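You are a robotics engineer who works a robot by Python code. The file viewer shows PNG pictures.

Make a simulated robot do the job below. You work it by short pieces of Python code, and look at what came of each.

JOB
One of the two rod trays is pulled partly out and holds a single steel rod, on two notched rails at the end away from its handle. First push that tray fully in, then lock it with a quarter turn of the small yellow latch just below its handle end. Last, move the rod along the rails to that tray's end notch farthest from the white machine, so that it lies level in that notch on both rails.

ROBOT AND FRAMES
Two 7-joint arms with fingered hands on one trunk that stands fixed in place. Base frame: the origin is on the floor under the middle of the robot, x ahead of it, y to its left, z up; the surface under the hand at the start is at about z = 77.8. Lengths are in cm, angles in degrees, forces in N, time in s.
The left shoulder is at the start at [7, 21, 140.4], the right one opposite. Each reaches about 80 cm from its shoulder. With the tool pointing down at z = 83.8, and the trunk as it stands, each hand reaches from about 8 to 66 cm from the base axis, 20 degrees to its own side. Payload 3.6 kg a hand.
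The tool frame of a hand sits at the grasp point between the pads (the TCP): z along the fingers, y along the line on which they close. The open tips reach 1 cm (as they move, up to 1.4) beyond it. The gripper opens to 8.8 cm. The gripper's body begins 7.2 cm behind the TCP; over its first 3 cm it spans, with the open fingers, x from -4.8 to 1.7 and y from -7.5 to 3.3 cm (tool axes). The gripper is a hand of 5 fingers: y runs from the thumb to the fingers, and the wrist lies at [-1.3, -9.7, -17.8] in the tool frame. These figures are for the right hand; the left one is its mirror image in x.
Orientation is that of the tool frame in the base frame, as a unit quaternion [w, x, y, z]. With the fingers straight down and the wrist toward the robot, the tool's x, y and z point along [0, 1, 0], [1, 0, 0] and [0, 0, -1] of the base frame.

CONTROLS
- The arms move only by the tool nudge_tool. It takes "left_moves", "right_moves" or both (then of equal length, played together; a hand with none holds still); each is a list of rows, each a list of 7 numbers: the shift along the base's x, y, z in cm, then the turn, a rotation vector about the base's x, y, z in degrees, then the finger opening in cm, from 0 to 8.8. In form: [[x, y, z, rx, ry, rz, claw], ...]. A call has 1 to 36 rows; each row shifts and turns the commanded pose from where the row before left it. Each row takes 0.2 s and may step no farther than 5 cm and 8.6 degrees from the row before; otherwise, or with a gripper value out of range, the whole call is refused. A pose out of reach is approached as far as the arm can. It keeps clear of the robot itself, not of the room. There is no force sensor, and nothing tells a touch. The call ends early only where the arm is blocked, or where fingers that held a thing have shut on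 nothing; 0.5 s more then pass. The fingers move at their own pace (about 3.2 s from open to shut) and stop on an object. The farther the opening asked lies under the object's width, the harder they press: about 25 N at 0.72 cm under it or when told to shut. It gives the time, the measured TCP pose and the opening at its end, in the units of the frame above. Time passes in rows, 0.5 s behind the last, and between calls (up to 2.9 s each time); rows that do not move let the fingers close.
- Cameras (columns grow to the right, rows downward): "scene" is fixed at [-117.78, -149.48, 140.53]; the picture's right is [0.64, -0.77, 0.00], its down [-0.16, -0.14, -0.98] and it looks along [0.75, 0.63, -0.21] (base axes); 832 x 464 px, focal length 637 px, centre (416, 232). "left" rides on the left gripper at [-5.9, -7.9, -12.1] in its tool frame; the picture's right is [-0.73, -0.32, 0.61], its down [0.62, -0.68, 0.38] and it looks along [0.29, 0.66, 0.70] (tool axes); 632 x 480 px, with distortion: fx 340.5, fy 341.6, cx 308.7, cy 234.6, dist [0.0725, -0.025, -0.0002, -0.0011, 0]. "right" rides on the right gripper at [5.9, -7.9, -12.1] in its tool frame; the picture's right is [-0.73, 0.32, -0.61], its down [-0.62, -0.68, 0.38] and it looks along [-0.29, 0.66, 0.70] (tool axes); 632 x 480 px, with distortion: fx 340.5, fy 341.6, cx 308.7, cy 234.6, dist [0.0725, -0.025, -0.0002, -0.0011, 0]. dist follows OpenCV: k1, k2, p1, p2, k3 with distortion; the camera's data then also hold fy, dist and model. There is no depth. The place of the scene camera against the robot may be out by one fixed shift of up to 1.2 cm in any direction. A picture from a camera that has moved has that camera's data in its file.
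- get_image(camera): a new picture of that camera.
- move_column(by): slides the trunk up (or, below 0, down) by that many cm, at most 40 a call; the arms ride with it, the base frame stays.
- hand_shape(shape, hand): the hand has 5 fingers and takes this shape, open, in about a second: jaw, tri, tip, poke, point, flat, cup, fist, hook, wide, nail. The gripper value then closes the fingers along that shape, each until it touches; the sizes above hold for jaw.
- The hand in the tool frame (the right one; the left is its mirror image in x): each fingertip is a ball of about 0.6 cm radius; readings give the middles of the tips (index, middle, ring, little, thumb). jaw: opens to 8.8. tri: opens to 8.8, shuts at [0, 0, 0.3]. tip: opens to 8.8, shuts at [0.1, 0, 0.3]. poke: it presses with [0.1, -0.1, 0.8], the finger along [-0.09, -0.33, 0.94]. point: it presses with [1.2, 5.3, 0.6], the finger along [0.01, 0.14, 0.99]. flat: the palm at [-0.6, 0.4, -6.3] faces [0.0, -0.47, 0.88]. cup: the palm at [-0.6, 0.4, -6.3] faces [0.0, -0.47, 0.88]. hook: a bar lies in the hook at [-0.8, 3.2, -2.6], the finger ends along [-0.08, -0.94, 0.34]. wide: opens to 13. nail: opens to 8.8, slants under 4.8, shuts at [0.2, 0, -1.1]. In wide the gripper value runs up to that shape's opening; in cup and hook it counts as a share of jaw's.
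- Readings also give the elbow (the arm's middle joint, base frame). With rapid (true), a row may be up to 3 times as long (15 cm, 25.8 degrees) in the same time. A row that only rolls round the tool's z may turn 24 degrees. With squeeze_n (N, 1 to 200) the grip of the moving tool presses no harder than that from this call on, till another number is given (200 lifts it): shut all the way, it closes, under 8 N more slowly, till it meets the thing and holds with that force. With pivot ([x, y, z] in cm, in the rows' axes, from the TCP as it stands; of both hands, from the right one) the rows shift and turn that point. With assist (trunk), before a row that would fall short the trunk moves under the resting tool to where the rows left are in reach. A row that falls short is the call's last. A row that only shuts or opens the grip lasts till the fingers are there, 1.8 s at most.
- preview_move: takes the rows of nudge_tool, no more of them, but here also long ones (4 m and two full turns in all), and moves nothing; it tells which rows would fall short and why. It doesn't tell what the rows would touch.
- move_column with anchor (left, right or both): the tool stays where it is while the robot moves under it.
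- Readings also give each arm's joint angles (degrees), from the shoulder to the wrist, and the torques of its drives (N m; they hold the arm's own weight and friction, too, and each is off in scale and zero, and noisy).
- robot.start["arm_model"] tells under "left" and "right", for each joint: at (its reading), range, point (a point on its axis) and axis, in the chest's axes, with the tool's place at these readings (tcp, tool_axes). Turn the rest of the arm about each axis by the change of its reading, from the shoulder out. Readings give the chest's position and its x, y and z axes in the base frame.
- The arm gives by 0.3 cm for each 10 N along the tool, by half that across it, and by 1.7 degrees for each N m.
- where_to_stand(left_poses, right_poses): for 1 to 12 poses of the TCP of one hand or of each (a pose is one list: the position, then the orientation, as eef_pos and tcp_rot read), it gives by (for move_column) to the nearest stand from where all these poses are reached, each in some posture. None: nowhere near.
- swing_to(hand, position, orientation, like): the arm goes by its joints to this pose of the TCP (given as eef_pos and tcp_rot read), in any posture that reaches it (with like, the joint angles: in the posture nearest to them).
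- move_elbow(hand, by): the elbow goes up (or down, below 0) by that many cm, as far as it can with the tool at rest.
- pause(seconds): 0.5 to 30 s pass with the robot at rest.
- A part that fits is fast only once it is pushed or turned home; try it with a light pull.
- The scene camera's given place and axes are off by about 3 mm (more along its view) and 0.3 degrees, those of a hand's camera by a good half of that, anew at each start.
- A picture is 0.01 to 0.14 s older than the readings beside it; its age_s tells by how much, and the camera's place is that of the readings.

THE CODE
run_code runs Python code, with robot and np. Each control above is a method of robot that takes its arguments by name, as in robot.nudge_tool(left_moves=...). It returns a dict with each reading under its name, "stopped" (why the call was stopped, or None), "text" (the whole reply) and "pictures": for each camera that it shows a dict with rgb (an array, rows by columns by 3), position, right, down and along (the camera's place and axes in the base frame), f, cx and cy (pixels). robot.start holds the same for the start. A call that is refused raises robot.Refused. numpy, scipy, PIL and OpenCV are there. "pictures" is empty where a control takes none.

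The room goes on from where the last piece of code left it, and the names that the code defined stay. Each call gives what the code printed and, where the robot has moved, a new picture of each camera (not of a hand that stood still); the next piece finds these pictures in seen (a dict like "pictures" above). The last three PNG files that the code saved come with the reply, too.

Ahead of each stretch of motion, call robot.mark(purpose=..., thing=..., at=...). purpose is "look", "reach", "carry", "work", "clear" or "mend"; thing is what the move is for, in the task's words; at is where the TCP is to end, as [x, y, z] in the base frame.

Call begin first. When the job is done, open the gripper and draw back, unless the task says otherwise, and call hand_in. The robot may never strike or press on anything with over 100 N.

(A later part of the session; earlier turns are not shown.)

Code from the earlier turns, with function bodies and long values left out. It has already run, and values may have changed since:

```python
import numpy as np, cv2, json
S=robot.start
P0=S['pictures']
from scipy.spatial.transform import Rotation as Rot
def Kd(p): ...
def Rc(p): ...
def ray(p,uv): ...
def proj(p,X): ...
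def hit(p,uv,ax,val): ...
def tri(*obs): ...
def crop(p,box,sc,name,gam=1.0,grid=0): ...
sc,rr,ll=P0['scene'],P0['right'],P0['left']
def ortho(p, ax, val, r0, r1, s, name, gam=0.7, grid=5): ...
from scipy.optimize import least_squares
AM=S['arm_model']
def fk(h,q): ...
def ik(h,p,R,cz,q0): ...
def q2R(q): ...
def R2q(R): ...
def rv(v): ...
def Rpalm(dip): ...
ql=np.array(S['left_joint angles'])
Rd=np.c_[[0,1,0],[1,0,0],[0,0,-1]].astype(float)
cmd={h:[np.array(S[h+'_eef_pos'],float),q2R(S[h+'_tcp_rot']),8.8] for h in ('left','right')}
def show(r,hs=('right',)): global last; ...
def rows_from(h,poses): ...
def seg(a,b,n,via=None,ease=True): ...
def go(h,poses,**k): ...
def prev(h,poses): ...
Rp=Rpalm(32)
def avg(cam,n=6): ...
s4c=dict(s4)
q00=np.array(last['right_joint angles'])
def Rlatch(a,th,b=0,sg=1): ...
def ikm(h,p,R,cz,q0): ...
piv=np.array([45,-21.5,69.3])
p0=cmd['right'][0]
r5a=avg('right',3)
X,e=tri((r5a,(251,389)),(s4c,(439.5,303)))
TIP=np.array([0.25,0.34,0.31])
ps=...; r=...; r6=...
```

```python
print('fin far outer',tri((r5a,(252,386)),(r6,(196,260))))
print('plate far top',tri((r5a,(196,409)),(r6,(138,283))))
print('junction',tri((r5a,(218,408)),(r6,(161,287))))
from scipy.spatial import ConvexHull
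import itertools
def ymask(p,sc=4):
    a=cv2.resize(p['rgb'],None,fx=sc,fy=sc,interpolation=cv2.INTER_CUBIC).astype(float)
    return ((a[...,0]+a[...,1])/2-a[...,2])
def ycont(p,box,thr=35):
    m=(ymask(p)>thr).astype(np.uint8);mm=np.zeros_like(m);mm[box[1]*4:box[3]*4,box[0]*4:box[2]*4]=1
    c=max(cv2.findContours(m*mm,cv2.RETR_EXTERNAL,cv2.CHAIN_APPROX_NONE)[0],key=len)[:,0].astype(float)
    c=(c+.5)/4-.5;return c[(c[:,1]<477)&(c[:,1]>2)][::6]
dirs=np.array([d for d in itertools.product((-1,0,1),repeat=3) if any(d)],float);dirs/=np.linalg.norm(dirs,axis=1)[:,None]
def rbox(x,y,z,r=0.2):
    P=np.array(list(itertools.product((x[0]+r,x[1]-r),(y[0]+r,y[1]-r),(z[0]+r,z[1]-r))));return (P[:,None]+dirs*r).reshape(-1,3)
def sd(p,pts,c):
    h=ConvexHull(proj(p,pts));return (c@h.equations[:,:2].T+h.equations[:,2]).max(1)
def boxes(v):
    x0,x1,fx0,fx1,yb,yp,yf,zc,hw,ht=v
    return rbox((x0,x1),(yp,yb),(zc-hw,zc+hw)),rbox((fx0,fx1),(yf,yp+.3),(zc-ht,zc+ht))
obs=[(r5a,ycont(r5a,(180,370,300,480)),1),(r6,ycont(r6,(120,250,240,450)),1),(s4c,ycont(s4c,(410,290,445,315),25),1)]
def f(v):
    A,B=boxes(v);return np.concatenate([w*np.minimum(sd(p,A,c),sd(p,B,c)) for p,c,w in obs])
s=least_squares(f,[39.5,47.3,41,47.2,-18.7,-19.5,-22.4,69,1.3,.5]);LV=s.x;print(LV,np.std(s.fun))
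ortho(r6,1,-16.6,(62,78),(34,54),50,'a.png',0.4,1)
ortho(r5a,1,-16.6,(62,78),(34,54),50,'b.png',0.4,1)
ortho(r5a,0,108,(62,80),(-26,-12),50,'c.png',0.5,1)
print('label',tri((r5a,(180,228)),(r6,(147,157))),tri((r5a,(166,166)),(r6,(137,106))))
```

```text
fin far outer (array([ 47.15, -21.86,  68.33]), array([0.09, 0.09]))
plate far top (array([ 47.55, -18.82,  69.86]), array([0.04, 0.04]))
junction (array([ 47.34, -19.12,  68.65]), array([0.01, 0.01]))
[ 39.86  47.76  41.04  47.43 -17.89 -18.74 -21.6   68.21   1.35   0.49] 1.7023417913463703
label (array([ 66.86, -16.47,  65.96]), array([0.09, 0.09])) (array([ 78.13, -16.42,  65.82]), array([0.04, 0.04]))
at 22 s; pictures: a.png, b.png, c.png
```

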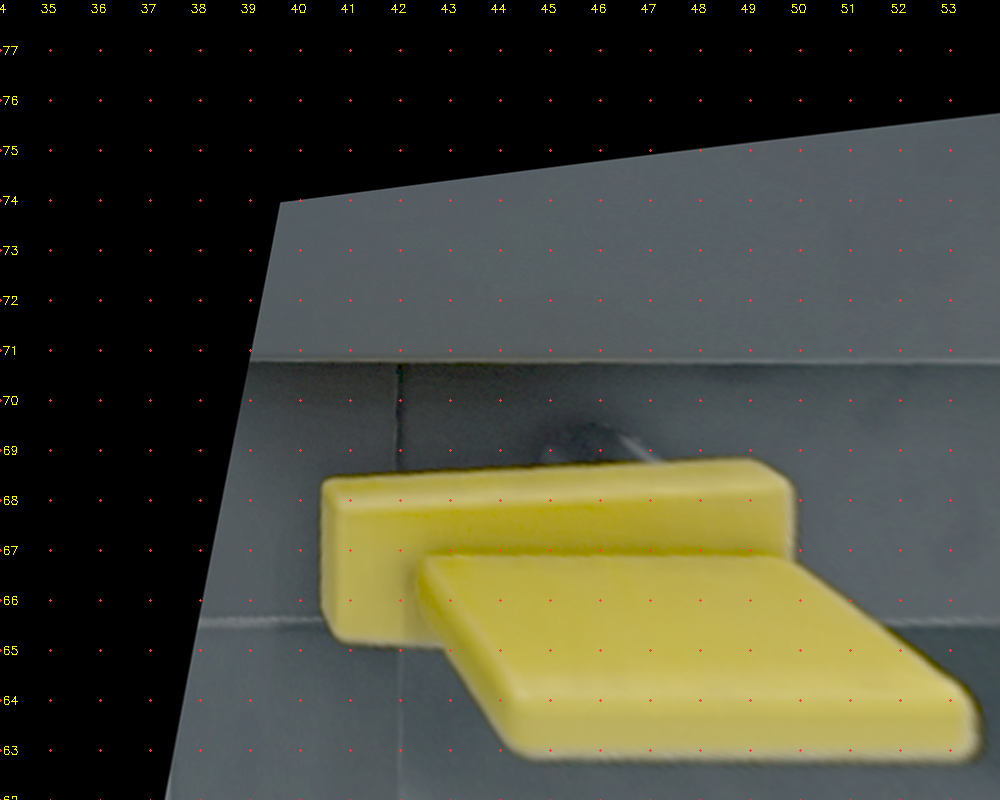

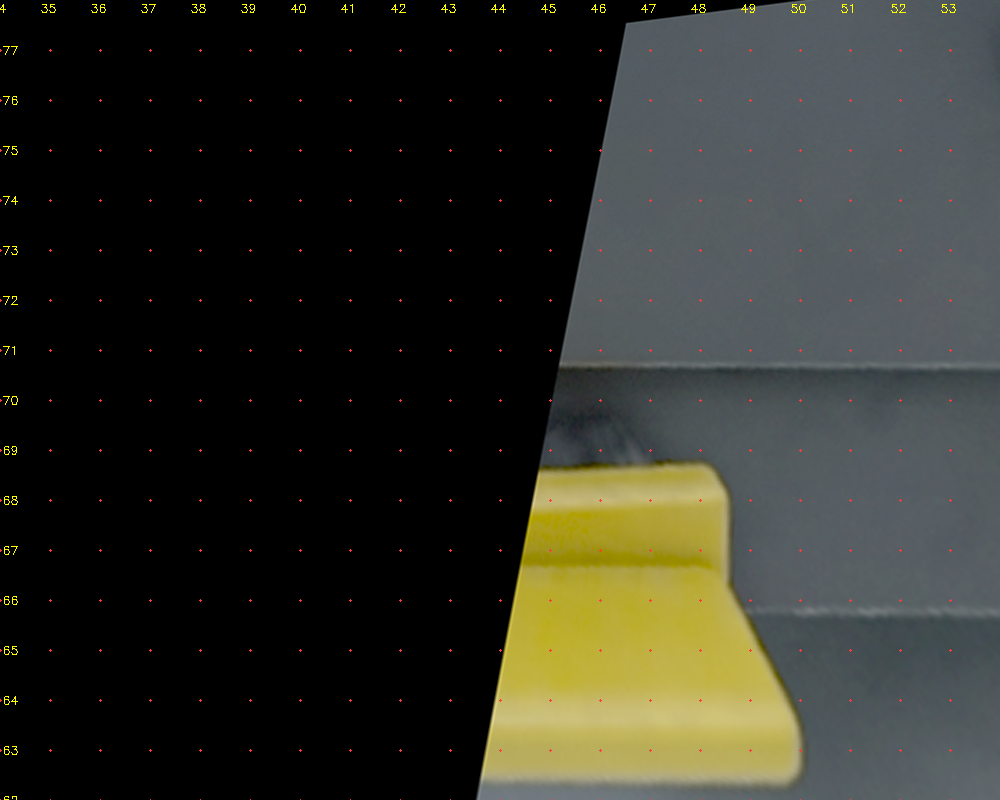

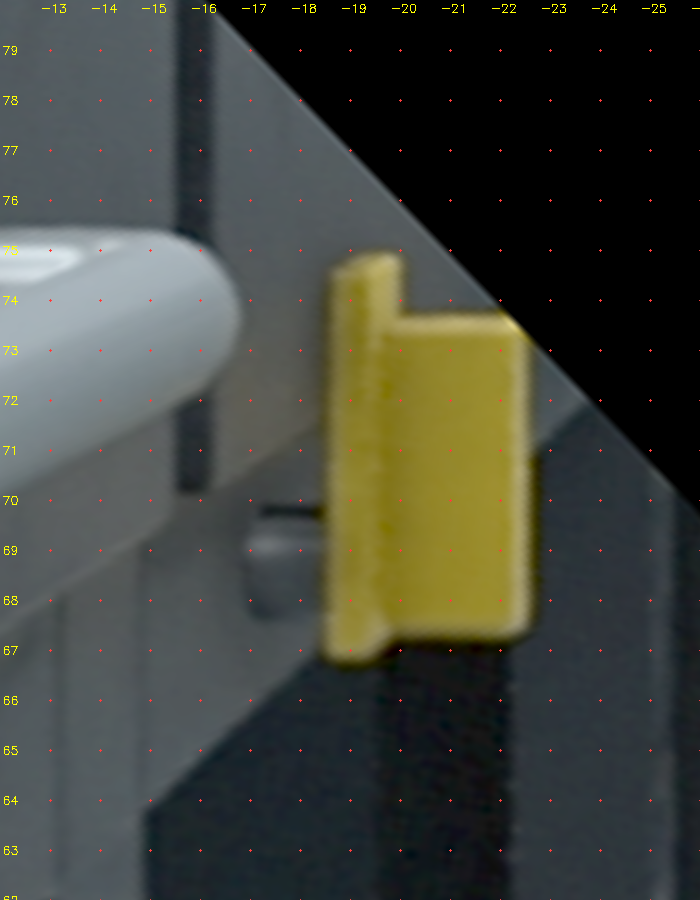

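```python
TIP=np.array([0.27,0.12,0.32]);PV=np.array([45.8,-20.5,68.3]);OFF=np.array([0.12,-0.05,-0.2])
def arc(th,r=3.7,d=1.2): return [PV+rv([0,th,0])@[-r,0,-d]-Rp@TIP+OFF,Rp,8.8]
a0=arc(0,3.8,2.1)
ps=seg(cmd['right'],a0,6,via=[a0[0]+[0,-4,0]])
robot.mark(purpose='work',thing='quarter turn of the small yellow latch',at=[float(x) for x in arc(90)[0]])
ps+=[arc(0,3.75,1.6)]+[arc(t) for t in (0,8,16,24,32,40)]
r=go('right',ps)
def latch_angle(p,box,th0):
    c=ycont(p,box)
    def f(v):
        pv=np.array([45.85,0,68.21]);A,B=[(X-pv)@rv([0,v[0],0]).T+pv+v[1:] for X in boxes(LV)]
        return np.r_[np.minimum(sd(p,A,c),sd(p,B,c)),v[1:]*5]
    s=least_squares(f,[th0,0,0,0],loss='cauchy',f_scale=1.5);return s.x
print(latch_angle(seen['right'],(100,150,450,479),40))
crop(seen['right'],(150,180,450,450),4,'a.png',0.6,20)
```

```text
t 25.1 stopped None chest [0.16, 0.01, 116.47]
right pos [41.71, -20.66, 69.59] err [-0.24  0.12  0.12] roterr [-0.04  0.07 -0.19] w 0.01
  q [-20.8, 16.4, 3.5, 94.8, 76.5, -31.3, 33.6] elbow [-0.81, -29.95, 88.13]
  tau [5.2, 4.57, 1.48, 5.04, 0.52, 0.45, -0.12]
  tips [[0.21, 0.01, 0.12], [-0.7, -0.23, -3.97], [-2.13, -0.7, -4.59], [-3.12, -0.73, -5.32], [0.42, -0.29, -3.42]]
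[24.63 -1.86 -4.04  1.05]
at 25 s; pictures: scene, right, a.png
```

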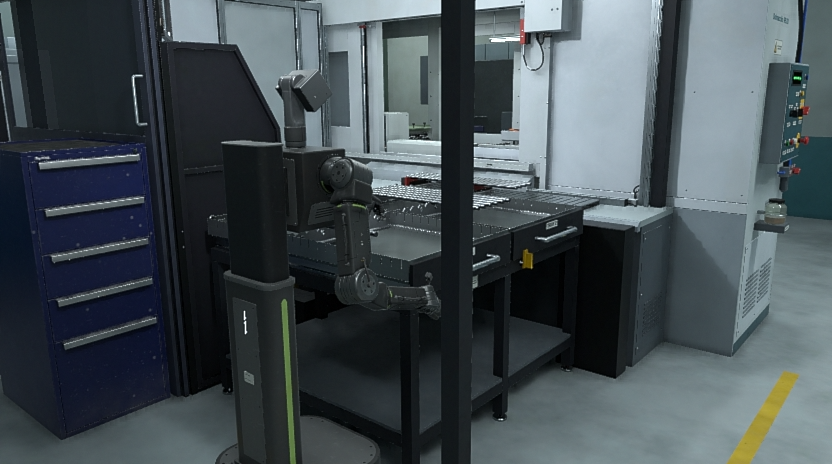

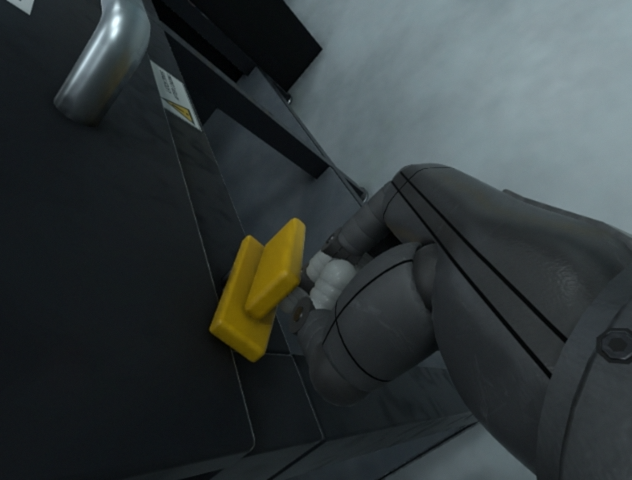

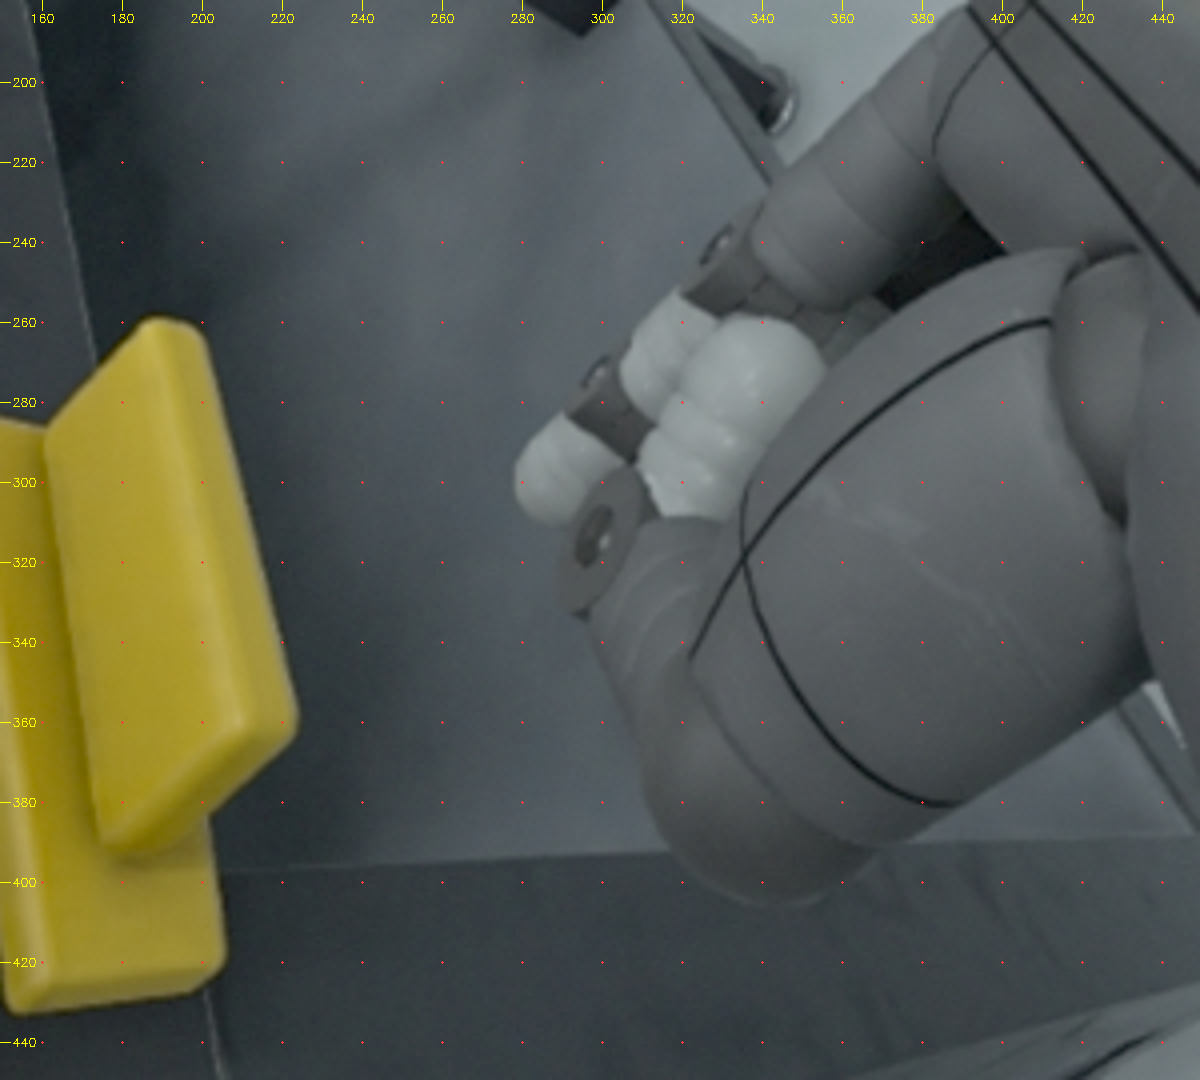

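```python
v=latch_angle(seen['right'],(100,150,450,479),40);print(v)
if 30<v[0]<48:
    end=90-max(0,v[0]-40)
    r=go('right',[arc(t) for t in (46,54,62,70,78,(78+end)/2+1,end)])
    r7=avg('right',3)
    print(latch_angle(r7,(100,150,450,479),88))
    crop(r7,(150,180,450,450),4,'a.png',0.6,20)
    ortho(r7,1,-18.4,(62,80),(36,56),45,'b.png',0.5,1)
```

```text
[34.11  0.13 -0.15  0.07]
t 27.1 stopped None chest [0.27, 0.12, 116.44]
right pos [44.17, -20.61, 71.98] err [-0.19  0.17  0.27] roterr [-0.09 -0.08  0.02] w 0.01
  q [-17.6, 17.1, 3.5, 97.0, 69.6, -33.7, 42.4] elbow [0.97, -30.36, 87.9]
  tau [5.02, 4.25, 1.19, 4.78, 0.19, 0.52, -0.11]
  tips [[0.25, -0.33, 0.16], [-0.7, -0.23, -3.97], [-2.13, -0.7, -4.59], [-3.12, -0.73, -5.32], [0.42, -0.29, -3.42]]
[85.76  0.46  0.1  -0.21]
at 27 s; pictures: scene, right, a.png, b.png
```

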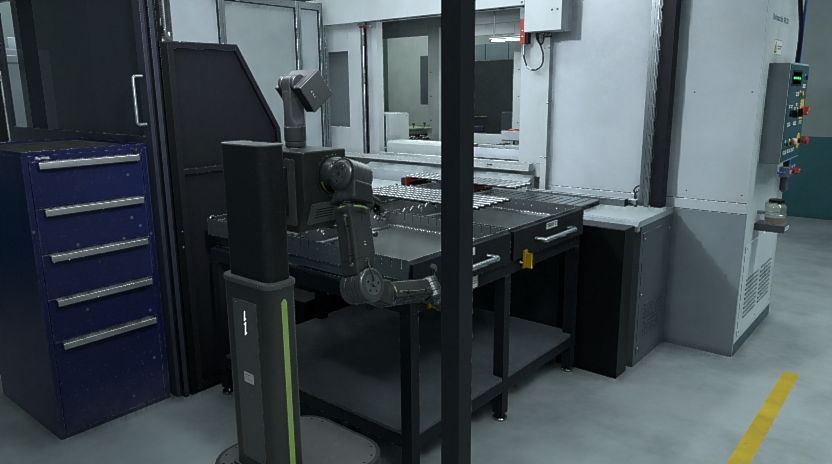

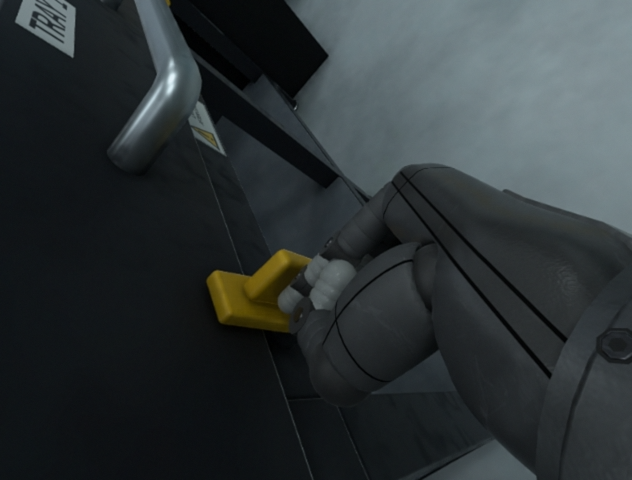

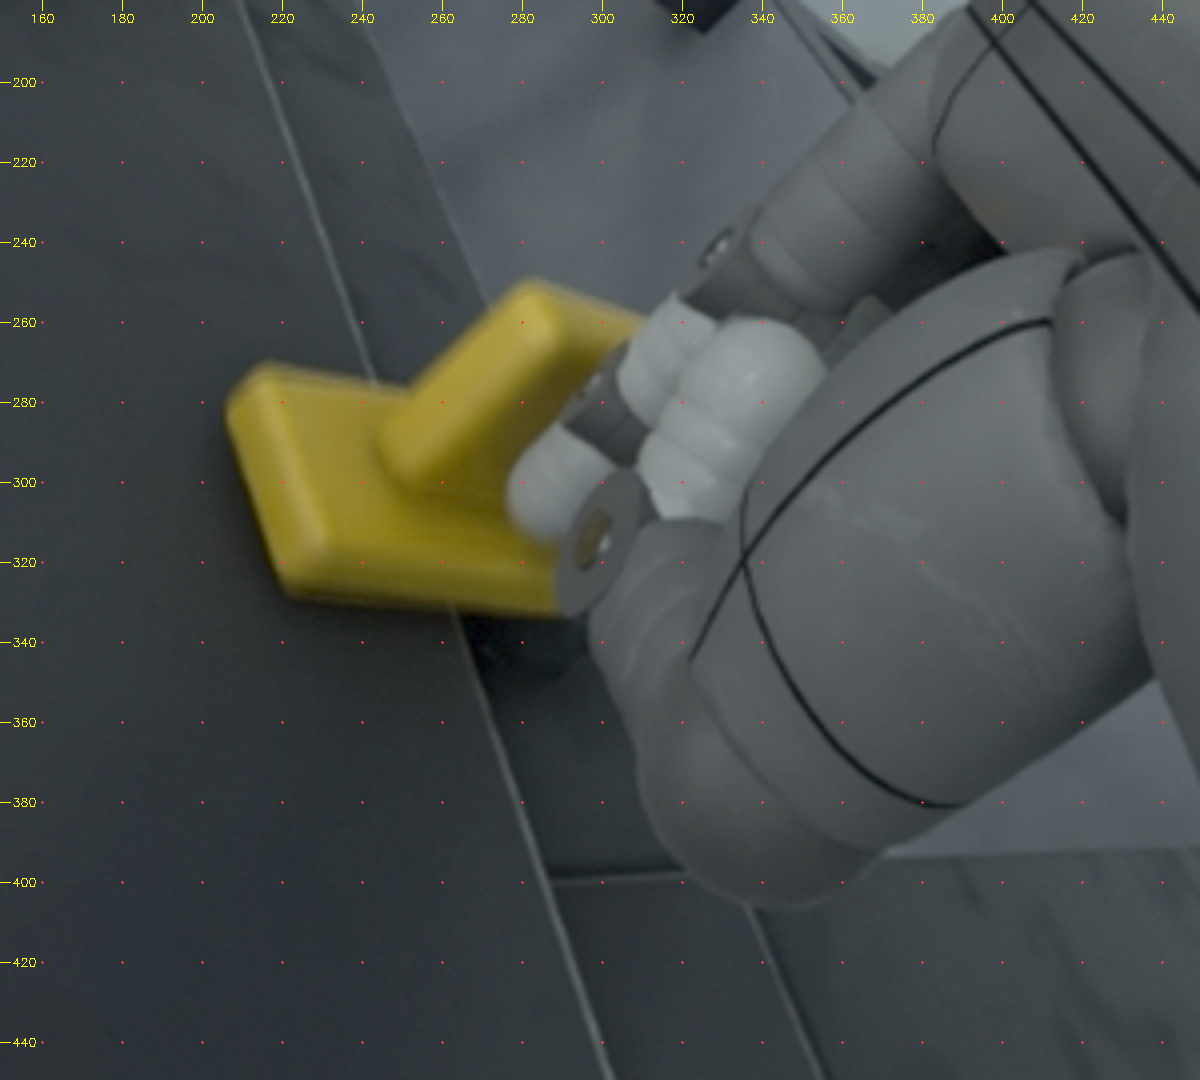

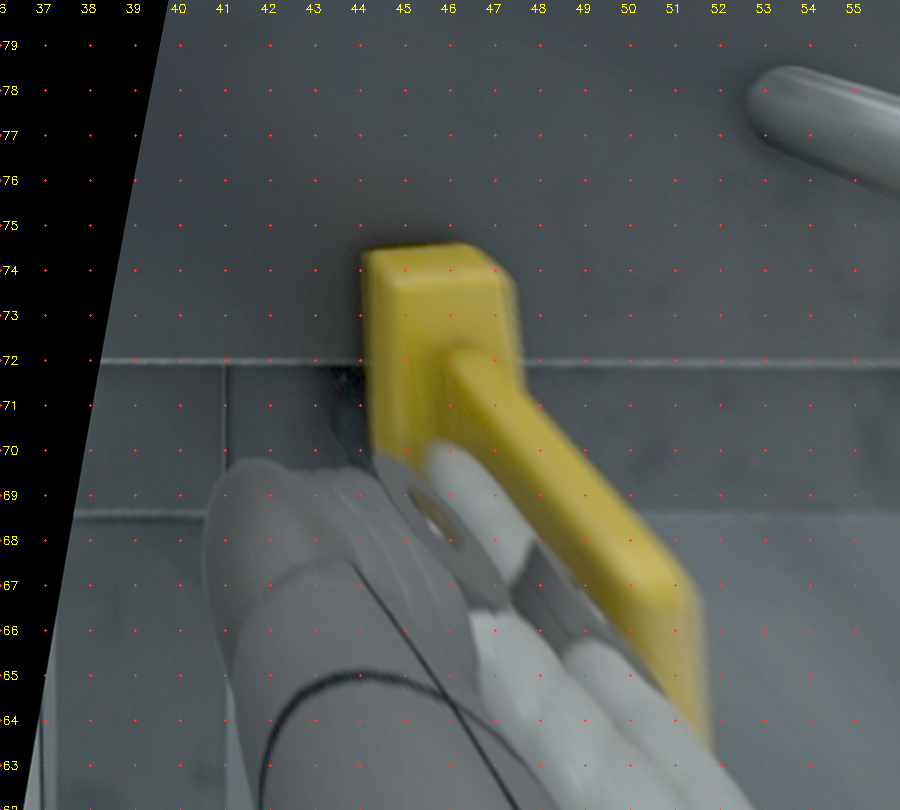

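```python
r=go('right',[arc(92.5),arc(95)])
r8=avg('right',3)
print(latch_angle(r8,(100,150,450,479),88))
ortho(r8,1,-18.4,(62,80),(36,56),45,'b.png',0.5,1)
s8=avg('scene')
crop(s8,(190,190,420,290),6,'a.png',0.6,20)
```

```text
t 28.5 stopped None chest [0.24, 0.12, 116.44]
right pos [44.35, -20.63, 71.73] err [-0.34  0.15 -0.07] roterr [-0.17  0.05  0.04] w 0.01
  q [-17.3, 17.2, 3.5, 96.6, 69.4, -33.9, 42.6] elbow [0.85, -30.01, 87.61]
  tau [7.96, 4.75, 1.91, 5.79, 0.53, 1.09, -0.03]
  tips [[0.18, 0.05, 0.28], [-0.7, -0.23, -3.97], [-2.13, -0.7, -4.59], [-3.12, -0.73, -5.32], [0.42, -0.29, -3.42]]
[90.87  0.37  0.16 -0.06]
at 29 s; pictures: scene, b.png, a.png
```

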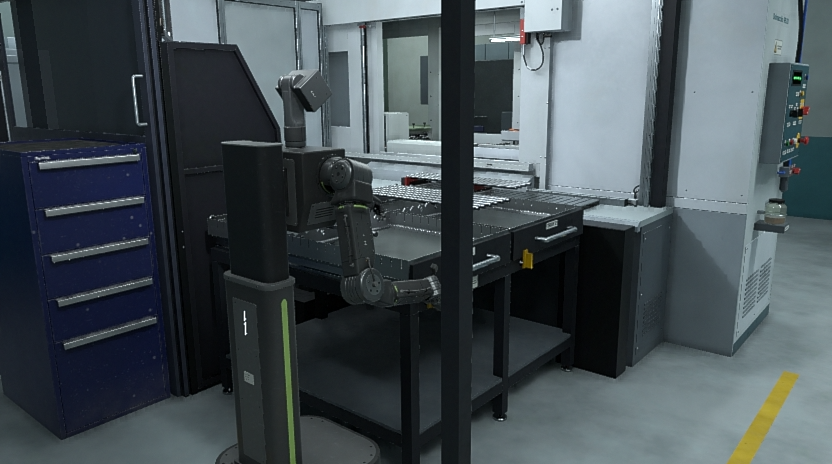

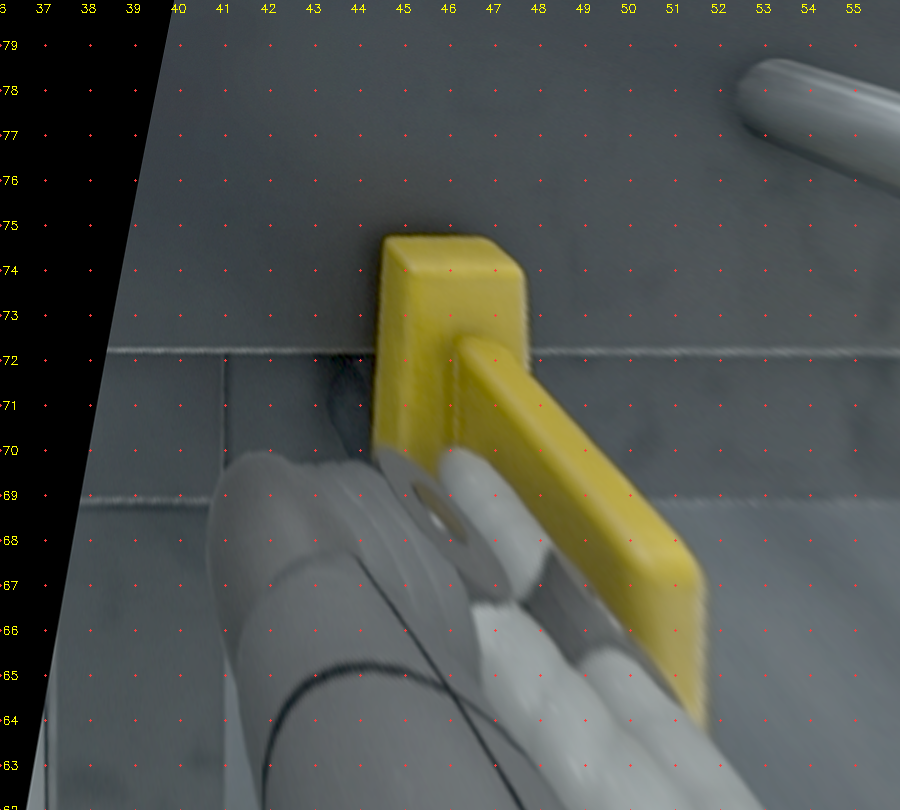

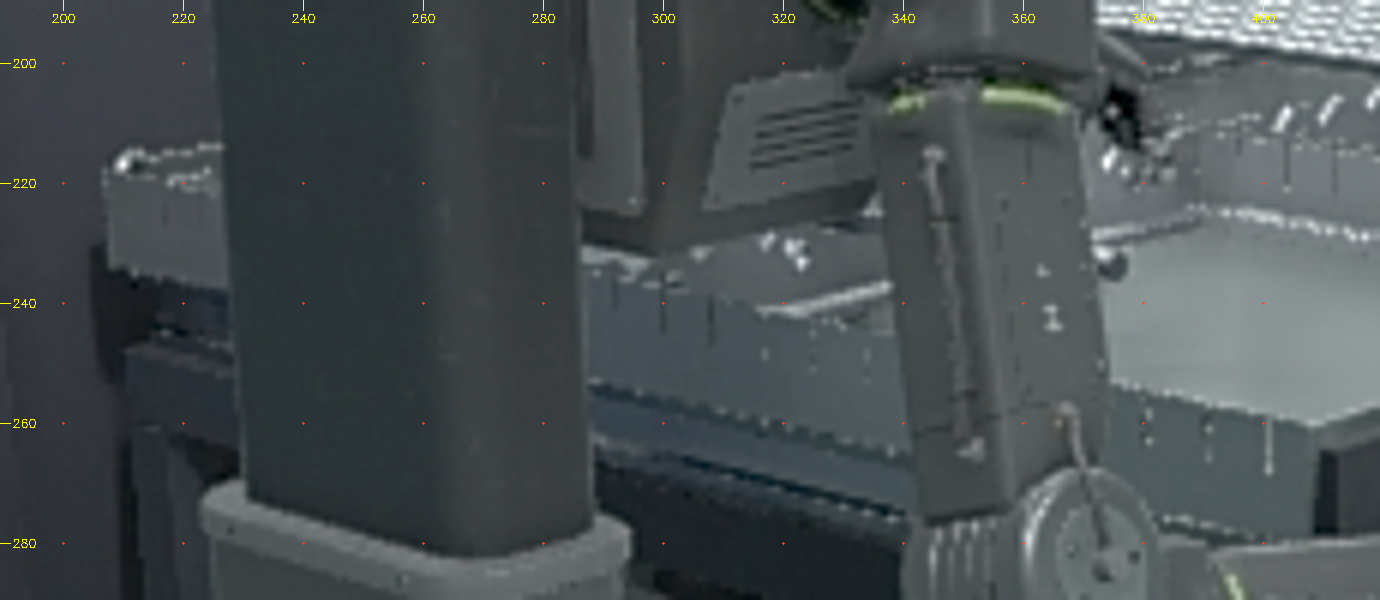

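```python
p0=cmd['right'][0]
robot.mark(purpose='clear',thing='small yellow latch',at=[float(x) for x in p0+[-1.5,-8,0]])
r=go('right',seg(cmd['right'],[p0+[-1.5,-8,0],Rp,8.8],6,via=[p0+[-1.8,-0.8,0]]))
r9=avg('right',3)
print(latch_angle(r9,(20,150,450,479),88))
ortho(r9,1,-18.4,(62,80),(36,56),45,'b.png',0.5,1)
ortho(ll,2,84.7,(45,105),(-5,85),15,'a.png')
l5=avg('left',3)
ortho(l5,2,84.7,(45,75),(10,70),22,'c.png')
```

```text
t 30.2 stopped None chest [0.32, 0.1, 116.44]
right pos [43.17, -28.77, 72.0] err [-0.02  0.01  0.2 ] roterr [-0.09 -0.08  0.02] w 0.01
  q [-18.7, 23.8, 10.7, 91.0, 86.8, -38.7, 30.1] elbow [0.79, -33.9, 89.41]
  tau [4.6, 7.01, 2.27, 3.9, 0.24, 0.15, -0.13]
  tips [[0.18, 0.05, 0.28], [-0.7, -0.23, -3.97], [-2.13, -0.7, -4.59], [-3.12, -0.73, -5.32], [0.42, -0.29, -3.42]]
[91.27  0.26 -0.15  0.17]
at 30 s; pictures: scene, right, b.png, a.png, c.png
```

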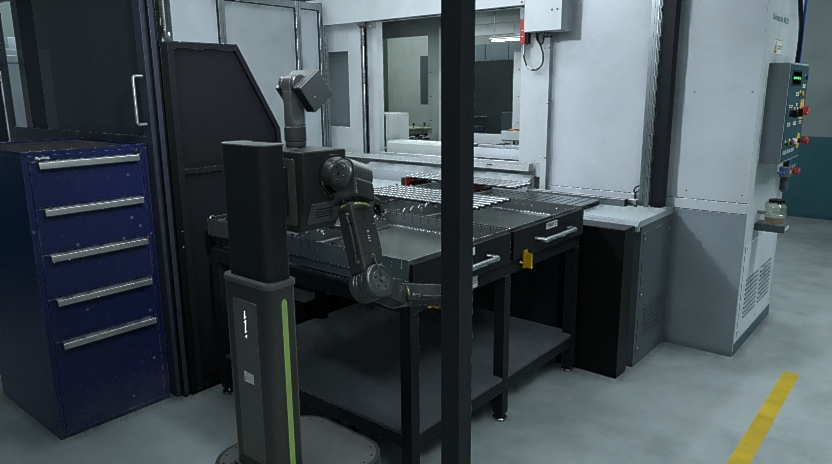

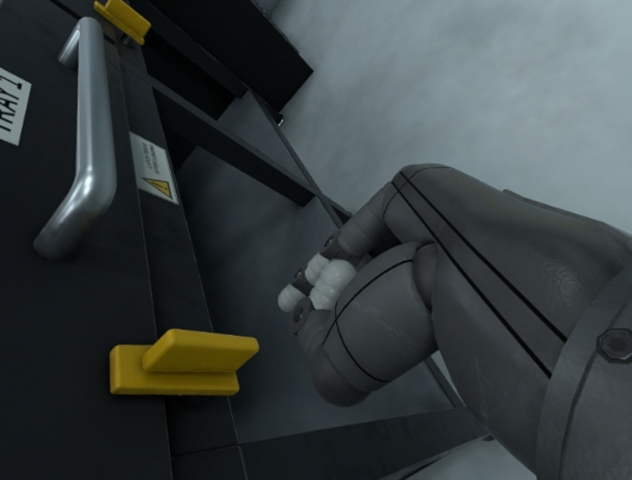

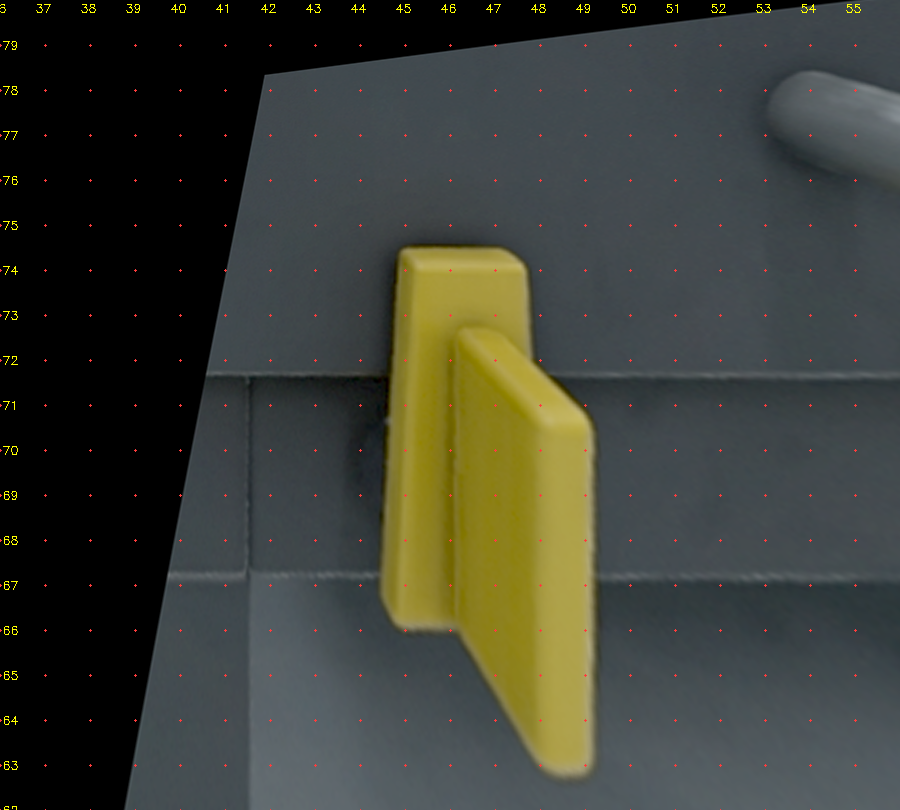

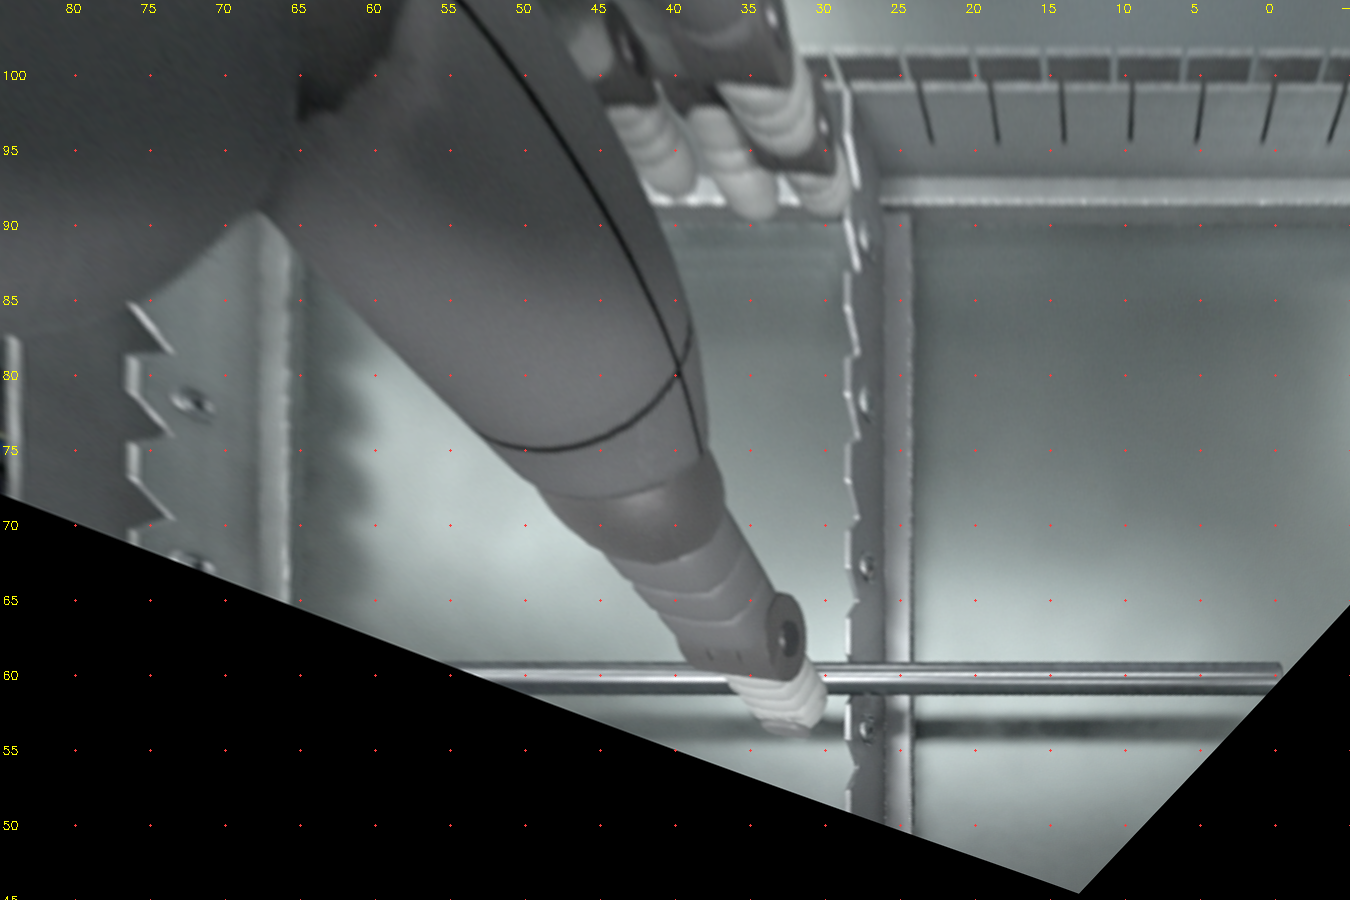

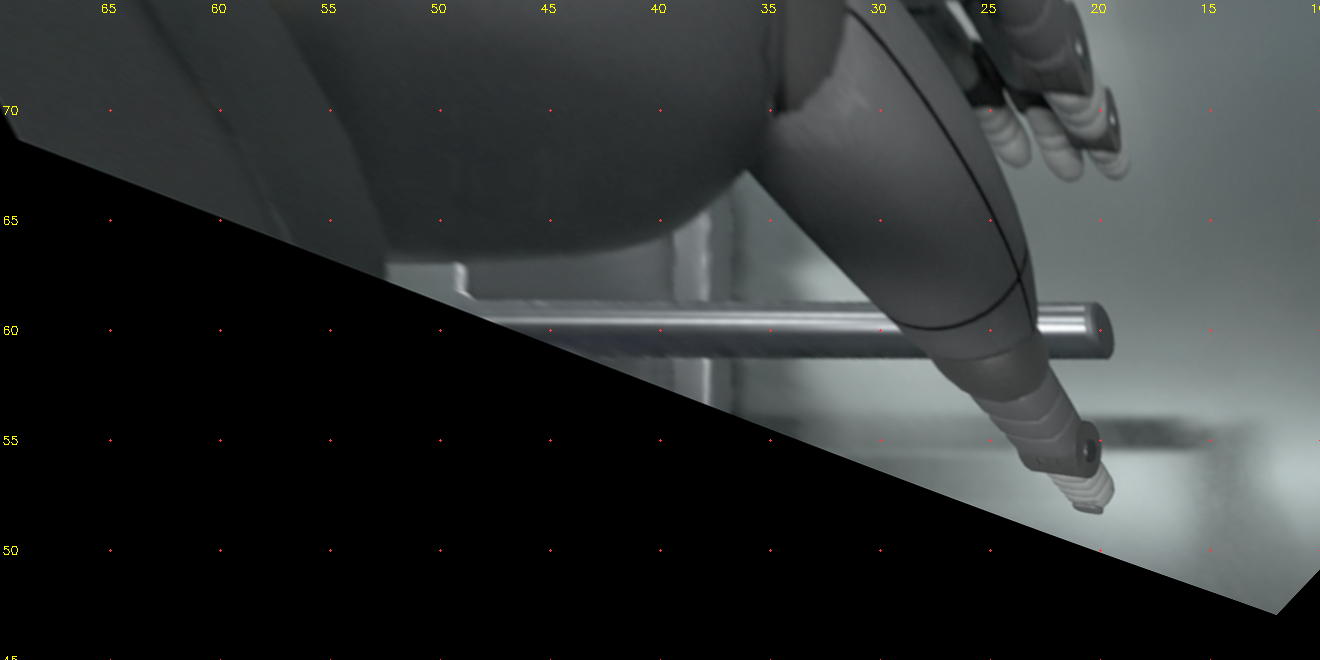

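```python
def Rrod(t,phi): return rv([0,-t,0])@rv([phi,0,0])@Rd
np.set_printoptions(precision=1,suppress=True,linewidth=200)
for t,phi in ((10,15),(10,25),(20,15),(20,25),(20,35)):
    q=np.array([60,0,-60,70,50,-30,30.])
    for x in (59.8,42.7):
        q,e,el,w=ikm('right',np.array([x,23,85]),Rrod(t,phi),116.4,q);print('R',t,phi,x,q,round(e,2),el,w)
for t,phi in ((10,0),(15,0),(20,0),(10,10)):
    q=ql
    for x in (59.8,42.7):
        q,e,el,w=ikm('left',np.array([x,61.5,85]),Rrod(t,phi),116.4,q);print('L',t,phi,x,q,round(e,2),el,w)
np.set_printoptions(precision=2,suppress=True,linewidth=200)
RR=Rrod(15,25);RL=Rrod(18,3)
prev('right',[[np.array([43,-31,95.]),Rp,8.8],[np.array([55,23,95.]),RR,8.8],[np.array([59.8,23,85.]),RR,8.8],[np.array([59.8,23,88.]),RR,8.8],[np.array([42.7,23,88.]),RR,8.8],[np.array([42.7,23,85.]),RR,8.8]])
prev('left',[[np.array([48,58,96.]),RL,8.8],[np.array([59.8,61.5,85.]),RL,8.8],[np.array([59.8,61.5,88.]),RL,8.8],[np.array([42.7,61.5,88.]),RL,8.8],[np.array([42.7,61.5,85.]),RL,8.8]])
```

```text
R 10 15 59.8 [ 68.8 -20.3 -91.6  43.2  26.2 -53.2  89. ] 0.01 [ 33.   -7.6 106. ] [47.3 17.2 99.9]
R 10 15 42.7 [  87.5  -19.6 -118.5   86.8   37.1  -73.1  132.1] 0.01 [ 35.1  -8.3 113.5] [30.2 17.2 99.9]
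R 10 25 59.8 [ 66.2 -13.8 -89.3  51.2  21.8 -46.8  95.4] 0.01 [ 33.8 -10.8 104.4] [47.5 14.3 98.7]
R 10 25 42.7 [  81.3  -12.3 -115.2   91.9   23.7  -70.9  136.3] 0.01 [ 36.  -11.9 110.4] [30.5 14.3 98.7]
R 20 15 59.8 [ 64.3 -18.3 -91.   49.    7.9 -55.4  97. ] 0.01 [ 32.5  -8.6 103.8] [44.9 17.2 97.5]
R 20 15 42.7 [  85.8  -22.  -122.2   87.7   27.8  -80.   136.7] 0.17 [ 34.4  -7.2 112.6] [28.  17.1 97.6]
R 20 25 59.8 [ 62.2 -12.5 -89.2  55.3   3.4 -48.1 103.5] 0.01 [ 33.1 -11.5 102.5] [45.4 14.3 96.3]
R 20 25 42.7 [ 19.3 -12.1 -65.3  92.3 -31.2 -67.2  75.3] 0.01 [ 18.  -12.   88.7] [28.3 14.3 96.3]
R 20 35 59.8 [ 60.2  -8.2 -88.5  58.   -2.4 -39.  112.3] 0.0 [ 33.2 -13.7 101.3] [46.  11.8 94.7]
R 20 35 42.7 [ 24.3  -4.8 -70.   94.9 -26.  -60.2  87.7] 0.0 [ 20.5 -15.7  88.8] [28.9 11.8 94.7]
L 10 0 59.8 [ 58.8  53.1 -48.6  23.1 105.4 -44.2 -53.4] 0.02 [ 25.3  44.3 107.3] [ 47.1  62.7 100.8]
L 10 0 42.7 [  88.8   95.5 -118.5   78.7  138.   -20.5  -52.6] 0.01 [  6.7  51.9 114.6] [ 30.1  62.7 100.8]
L 15 0 59.8 [ 54.3  57.5 -53.   30.8 117.4 -37.6 -55.9] 0.0 [ 23.1  45.7 106.7] [45.8 62.7 99.7]
L 15 0 42.7 [ 102.1   97.9 -131.4   79.5  149.3  -17.9  -65.8] 0.03 [  5.5  51.8 113.7] [28.7 62.7 99.7]
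L 20 0 59.8 [  75.6   60.9 -117.1   34.9   11.1   28.    93. ] 0.0 [ 23.4  46.6 110.5] [44.6 62.8 98.4]
L 20 0 42.7 [  80.6   96.6 -117.    79.7   10.9   16.7   76.5] 0.0 [  5.9  51.8 114.9] [27.5 62.8 98.4]
L 10 10 59.8 [ 58.8  62.3 -68.6  43.7 100.4 -28.8 -33.6] 0.0 [ 21.9  47.  108.3] [ 47.2  59.6 100.8]
L 10 10 42.7 [ 47.7  96.7 -82.5  86.9 102.4  -8.  -18.8] 0.0 [  6.8  51.9 116.8] [ 30.1  59.6 100.8]
right hand would fall short: row 2, 3, 4, 5 (row 2: the arm would meet the other arm; short by 6.4 cm and 8.0 degrees; another posture of the arm reaches the last pose; with assist the robot looks for a place from which the rows are in reach)
right fingertips at the last pose, as now bent (base frame): [[42.7, 23.4, 85.0], [41.4, 20.8, 88.3], [41.1, 19.3, 88.2], [41.0, 18.1, 88.3], [41.4, 22.1, 88.3]]
every row is in reach
left fingertips at the last pose, as now bent (base frame): [[47.3, 61.1, 86.5], [47.4, 62.5, 86.5], [47.3, 63.9, 86.8], [46.6, 65.1, 88.3], [37.8, 61.6, 83.5]]
at 30 s; pictures: scene
```

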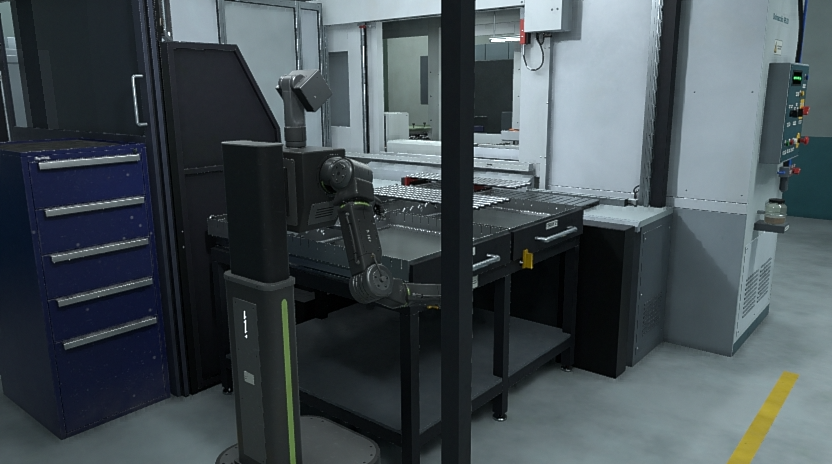

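```python
def campred(h,p,R):
    c=dict(P0[h]);R0=q2R(S[h+'_tcp_rot']);p0=np.array(S[h+'_eef_pos']);T=R@R0.T
    c['position']=np.array(p)+T@(P0[h]['position']-p0)
    for k in ('right','down','along'): c[k]=T@P0[h][k]
    return c
RL=Rrod(12,7)
for p in ([48,56,96],[50,58,96],[50,58,94],[52,59,94],[48,58,94]):
    print(p,proj(campred('left',p,RL),[[59.8,96,85],[59.8,101,85],[59.8,105,85],[59.8,60,85]]).tolist())
```

```text
[48, 56, 96] [[160.92523802298936, 446.3433772465286], [141.8827323385914, 463.91579853140036], [127.62603042259462, 477.05839748511426], [355.43092162187895, 267.86094769737485]]
[50, 58, 96] [[166.2325171271215, 456.9864789823681], [145.99557918693932, 475.0674071751595], [130.9021301806886, 488.53350852928287], [378.2831233679115, 269.09814919769747]]
[50, 58, 94] [[149.98569390117058, 455.25984527202627], [129.88153986713766, 473.84630141863886], [114.92586387648603, 487.6535290246323], [362.6446940034091, 259.652794534707]]
[52, 59, 94] [[150.6698513705626, 471.31093588598367], [129.59141936083654, 490.10191669986443], [113.98001544205931, 503.98888691856996], [379.53014408078195, 268.6203500521886]]
[48, 58, 94] [[153.38333639337193, 436.85366283004635], [133.87615614008376, 455.4687428257748], [119.3096926054217, 469.3577578017331], [355.8724580045004, 244.42854169577345]]
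at 30 s; pictures: none, as the robot has not moved
```

```python
RL=Rrod(13,5)
robot.mark(purpose='reach',thing='steel rod',at=[59.8,61.5,85.0])
r=go('left',seg(cmd['left'],[[48,58,95.],RL,6.0],14,via=[[52,35,96]]))
l6=avg('left',3)
ortho(l6,2,84.8,(42,80),(35,112),18,'a.png')
crop(l6,(40,340,240,480),6,'b.png',0.6,20)
prev('right',[[np.array([43,-31,95.]),Rp,8.8],[np.array([55,23,95.]),RR,8.8],[np.array([59.8,23,85.]),RR,8.8],[np.array([59.8,23,88.]),RR,8.8],[np.array([42.7,23,88.]),RR,8.8],[np.array([42.7,23,85.]),RR,8.8]])
```

```text
t 34.3 stopped None chest [0.15, 0.11, 116.37]
left pos [48.0, 58.26, 95.03] err [0.   0.26 0.03] roterr [ 0.07  0.   -0.07] w 6.16
  q [82.8, 96.5, -94.5, 90.6, 91.9, -28.1, -8.1] elbow [6.27, 51.71, 116.29]
  tau [4.89, 1.72, 6.11, 0.27, -0.09, 0.43, -0.04]
  tips [[-0.54, 3.55, 0.41], [0.9, 3.65, 0.29], [2.26, 3.64, 0.03], [3.59, 3.8, -1.04], [0.03, -3.61, 0.27]]
every row is in reach
right fingertips at the last pose, as now bent (base frame): [[42.7, 23.4, 85.0], [41.4, 20.8, 88.3], [41.1, 19.3, 88.2], [41.0, 18.1, 88.3], [41.4, 22.1, 88.3]]
at 34 s; pictures: scene, left, a.png, b.png
```

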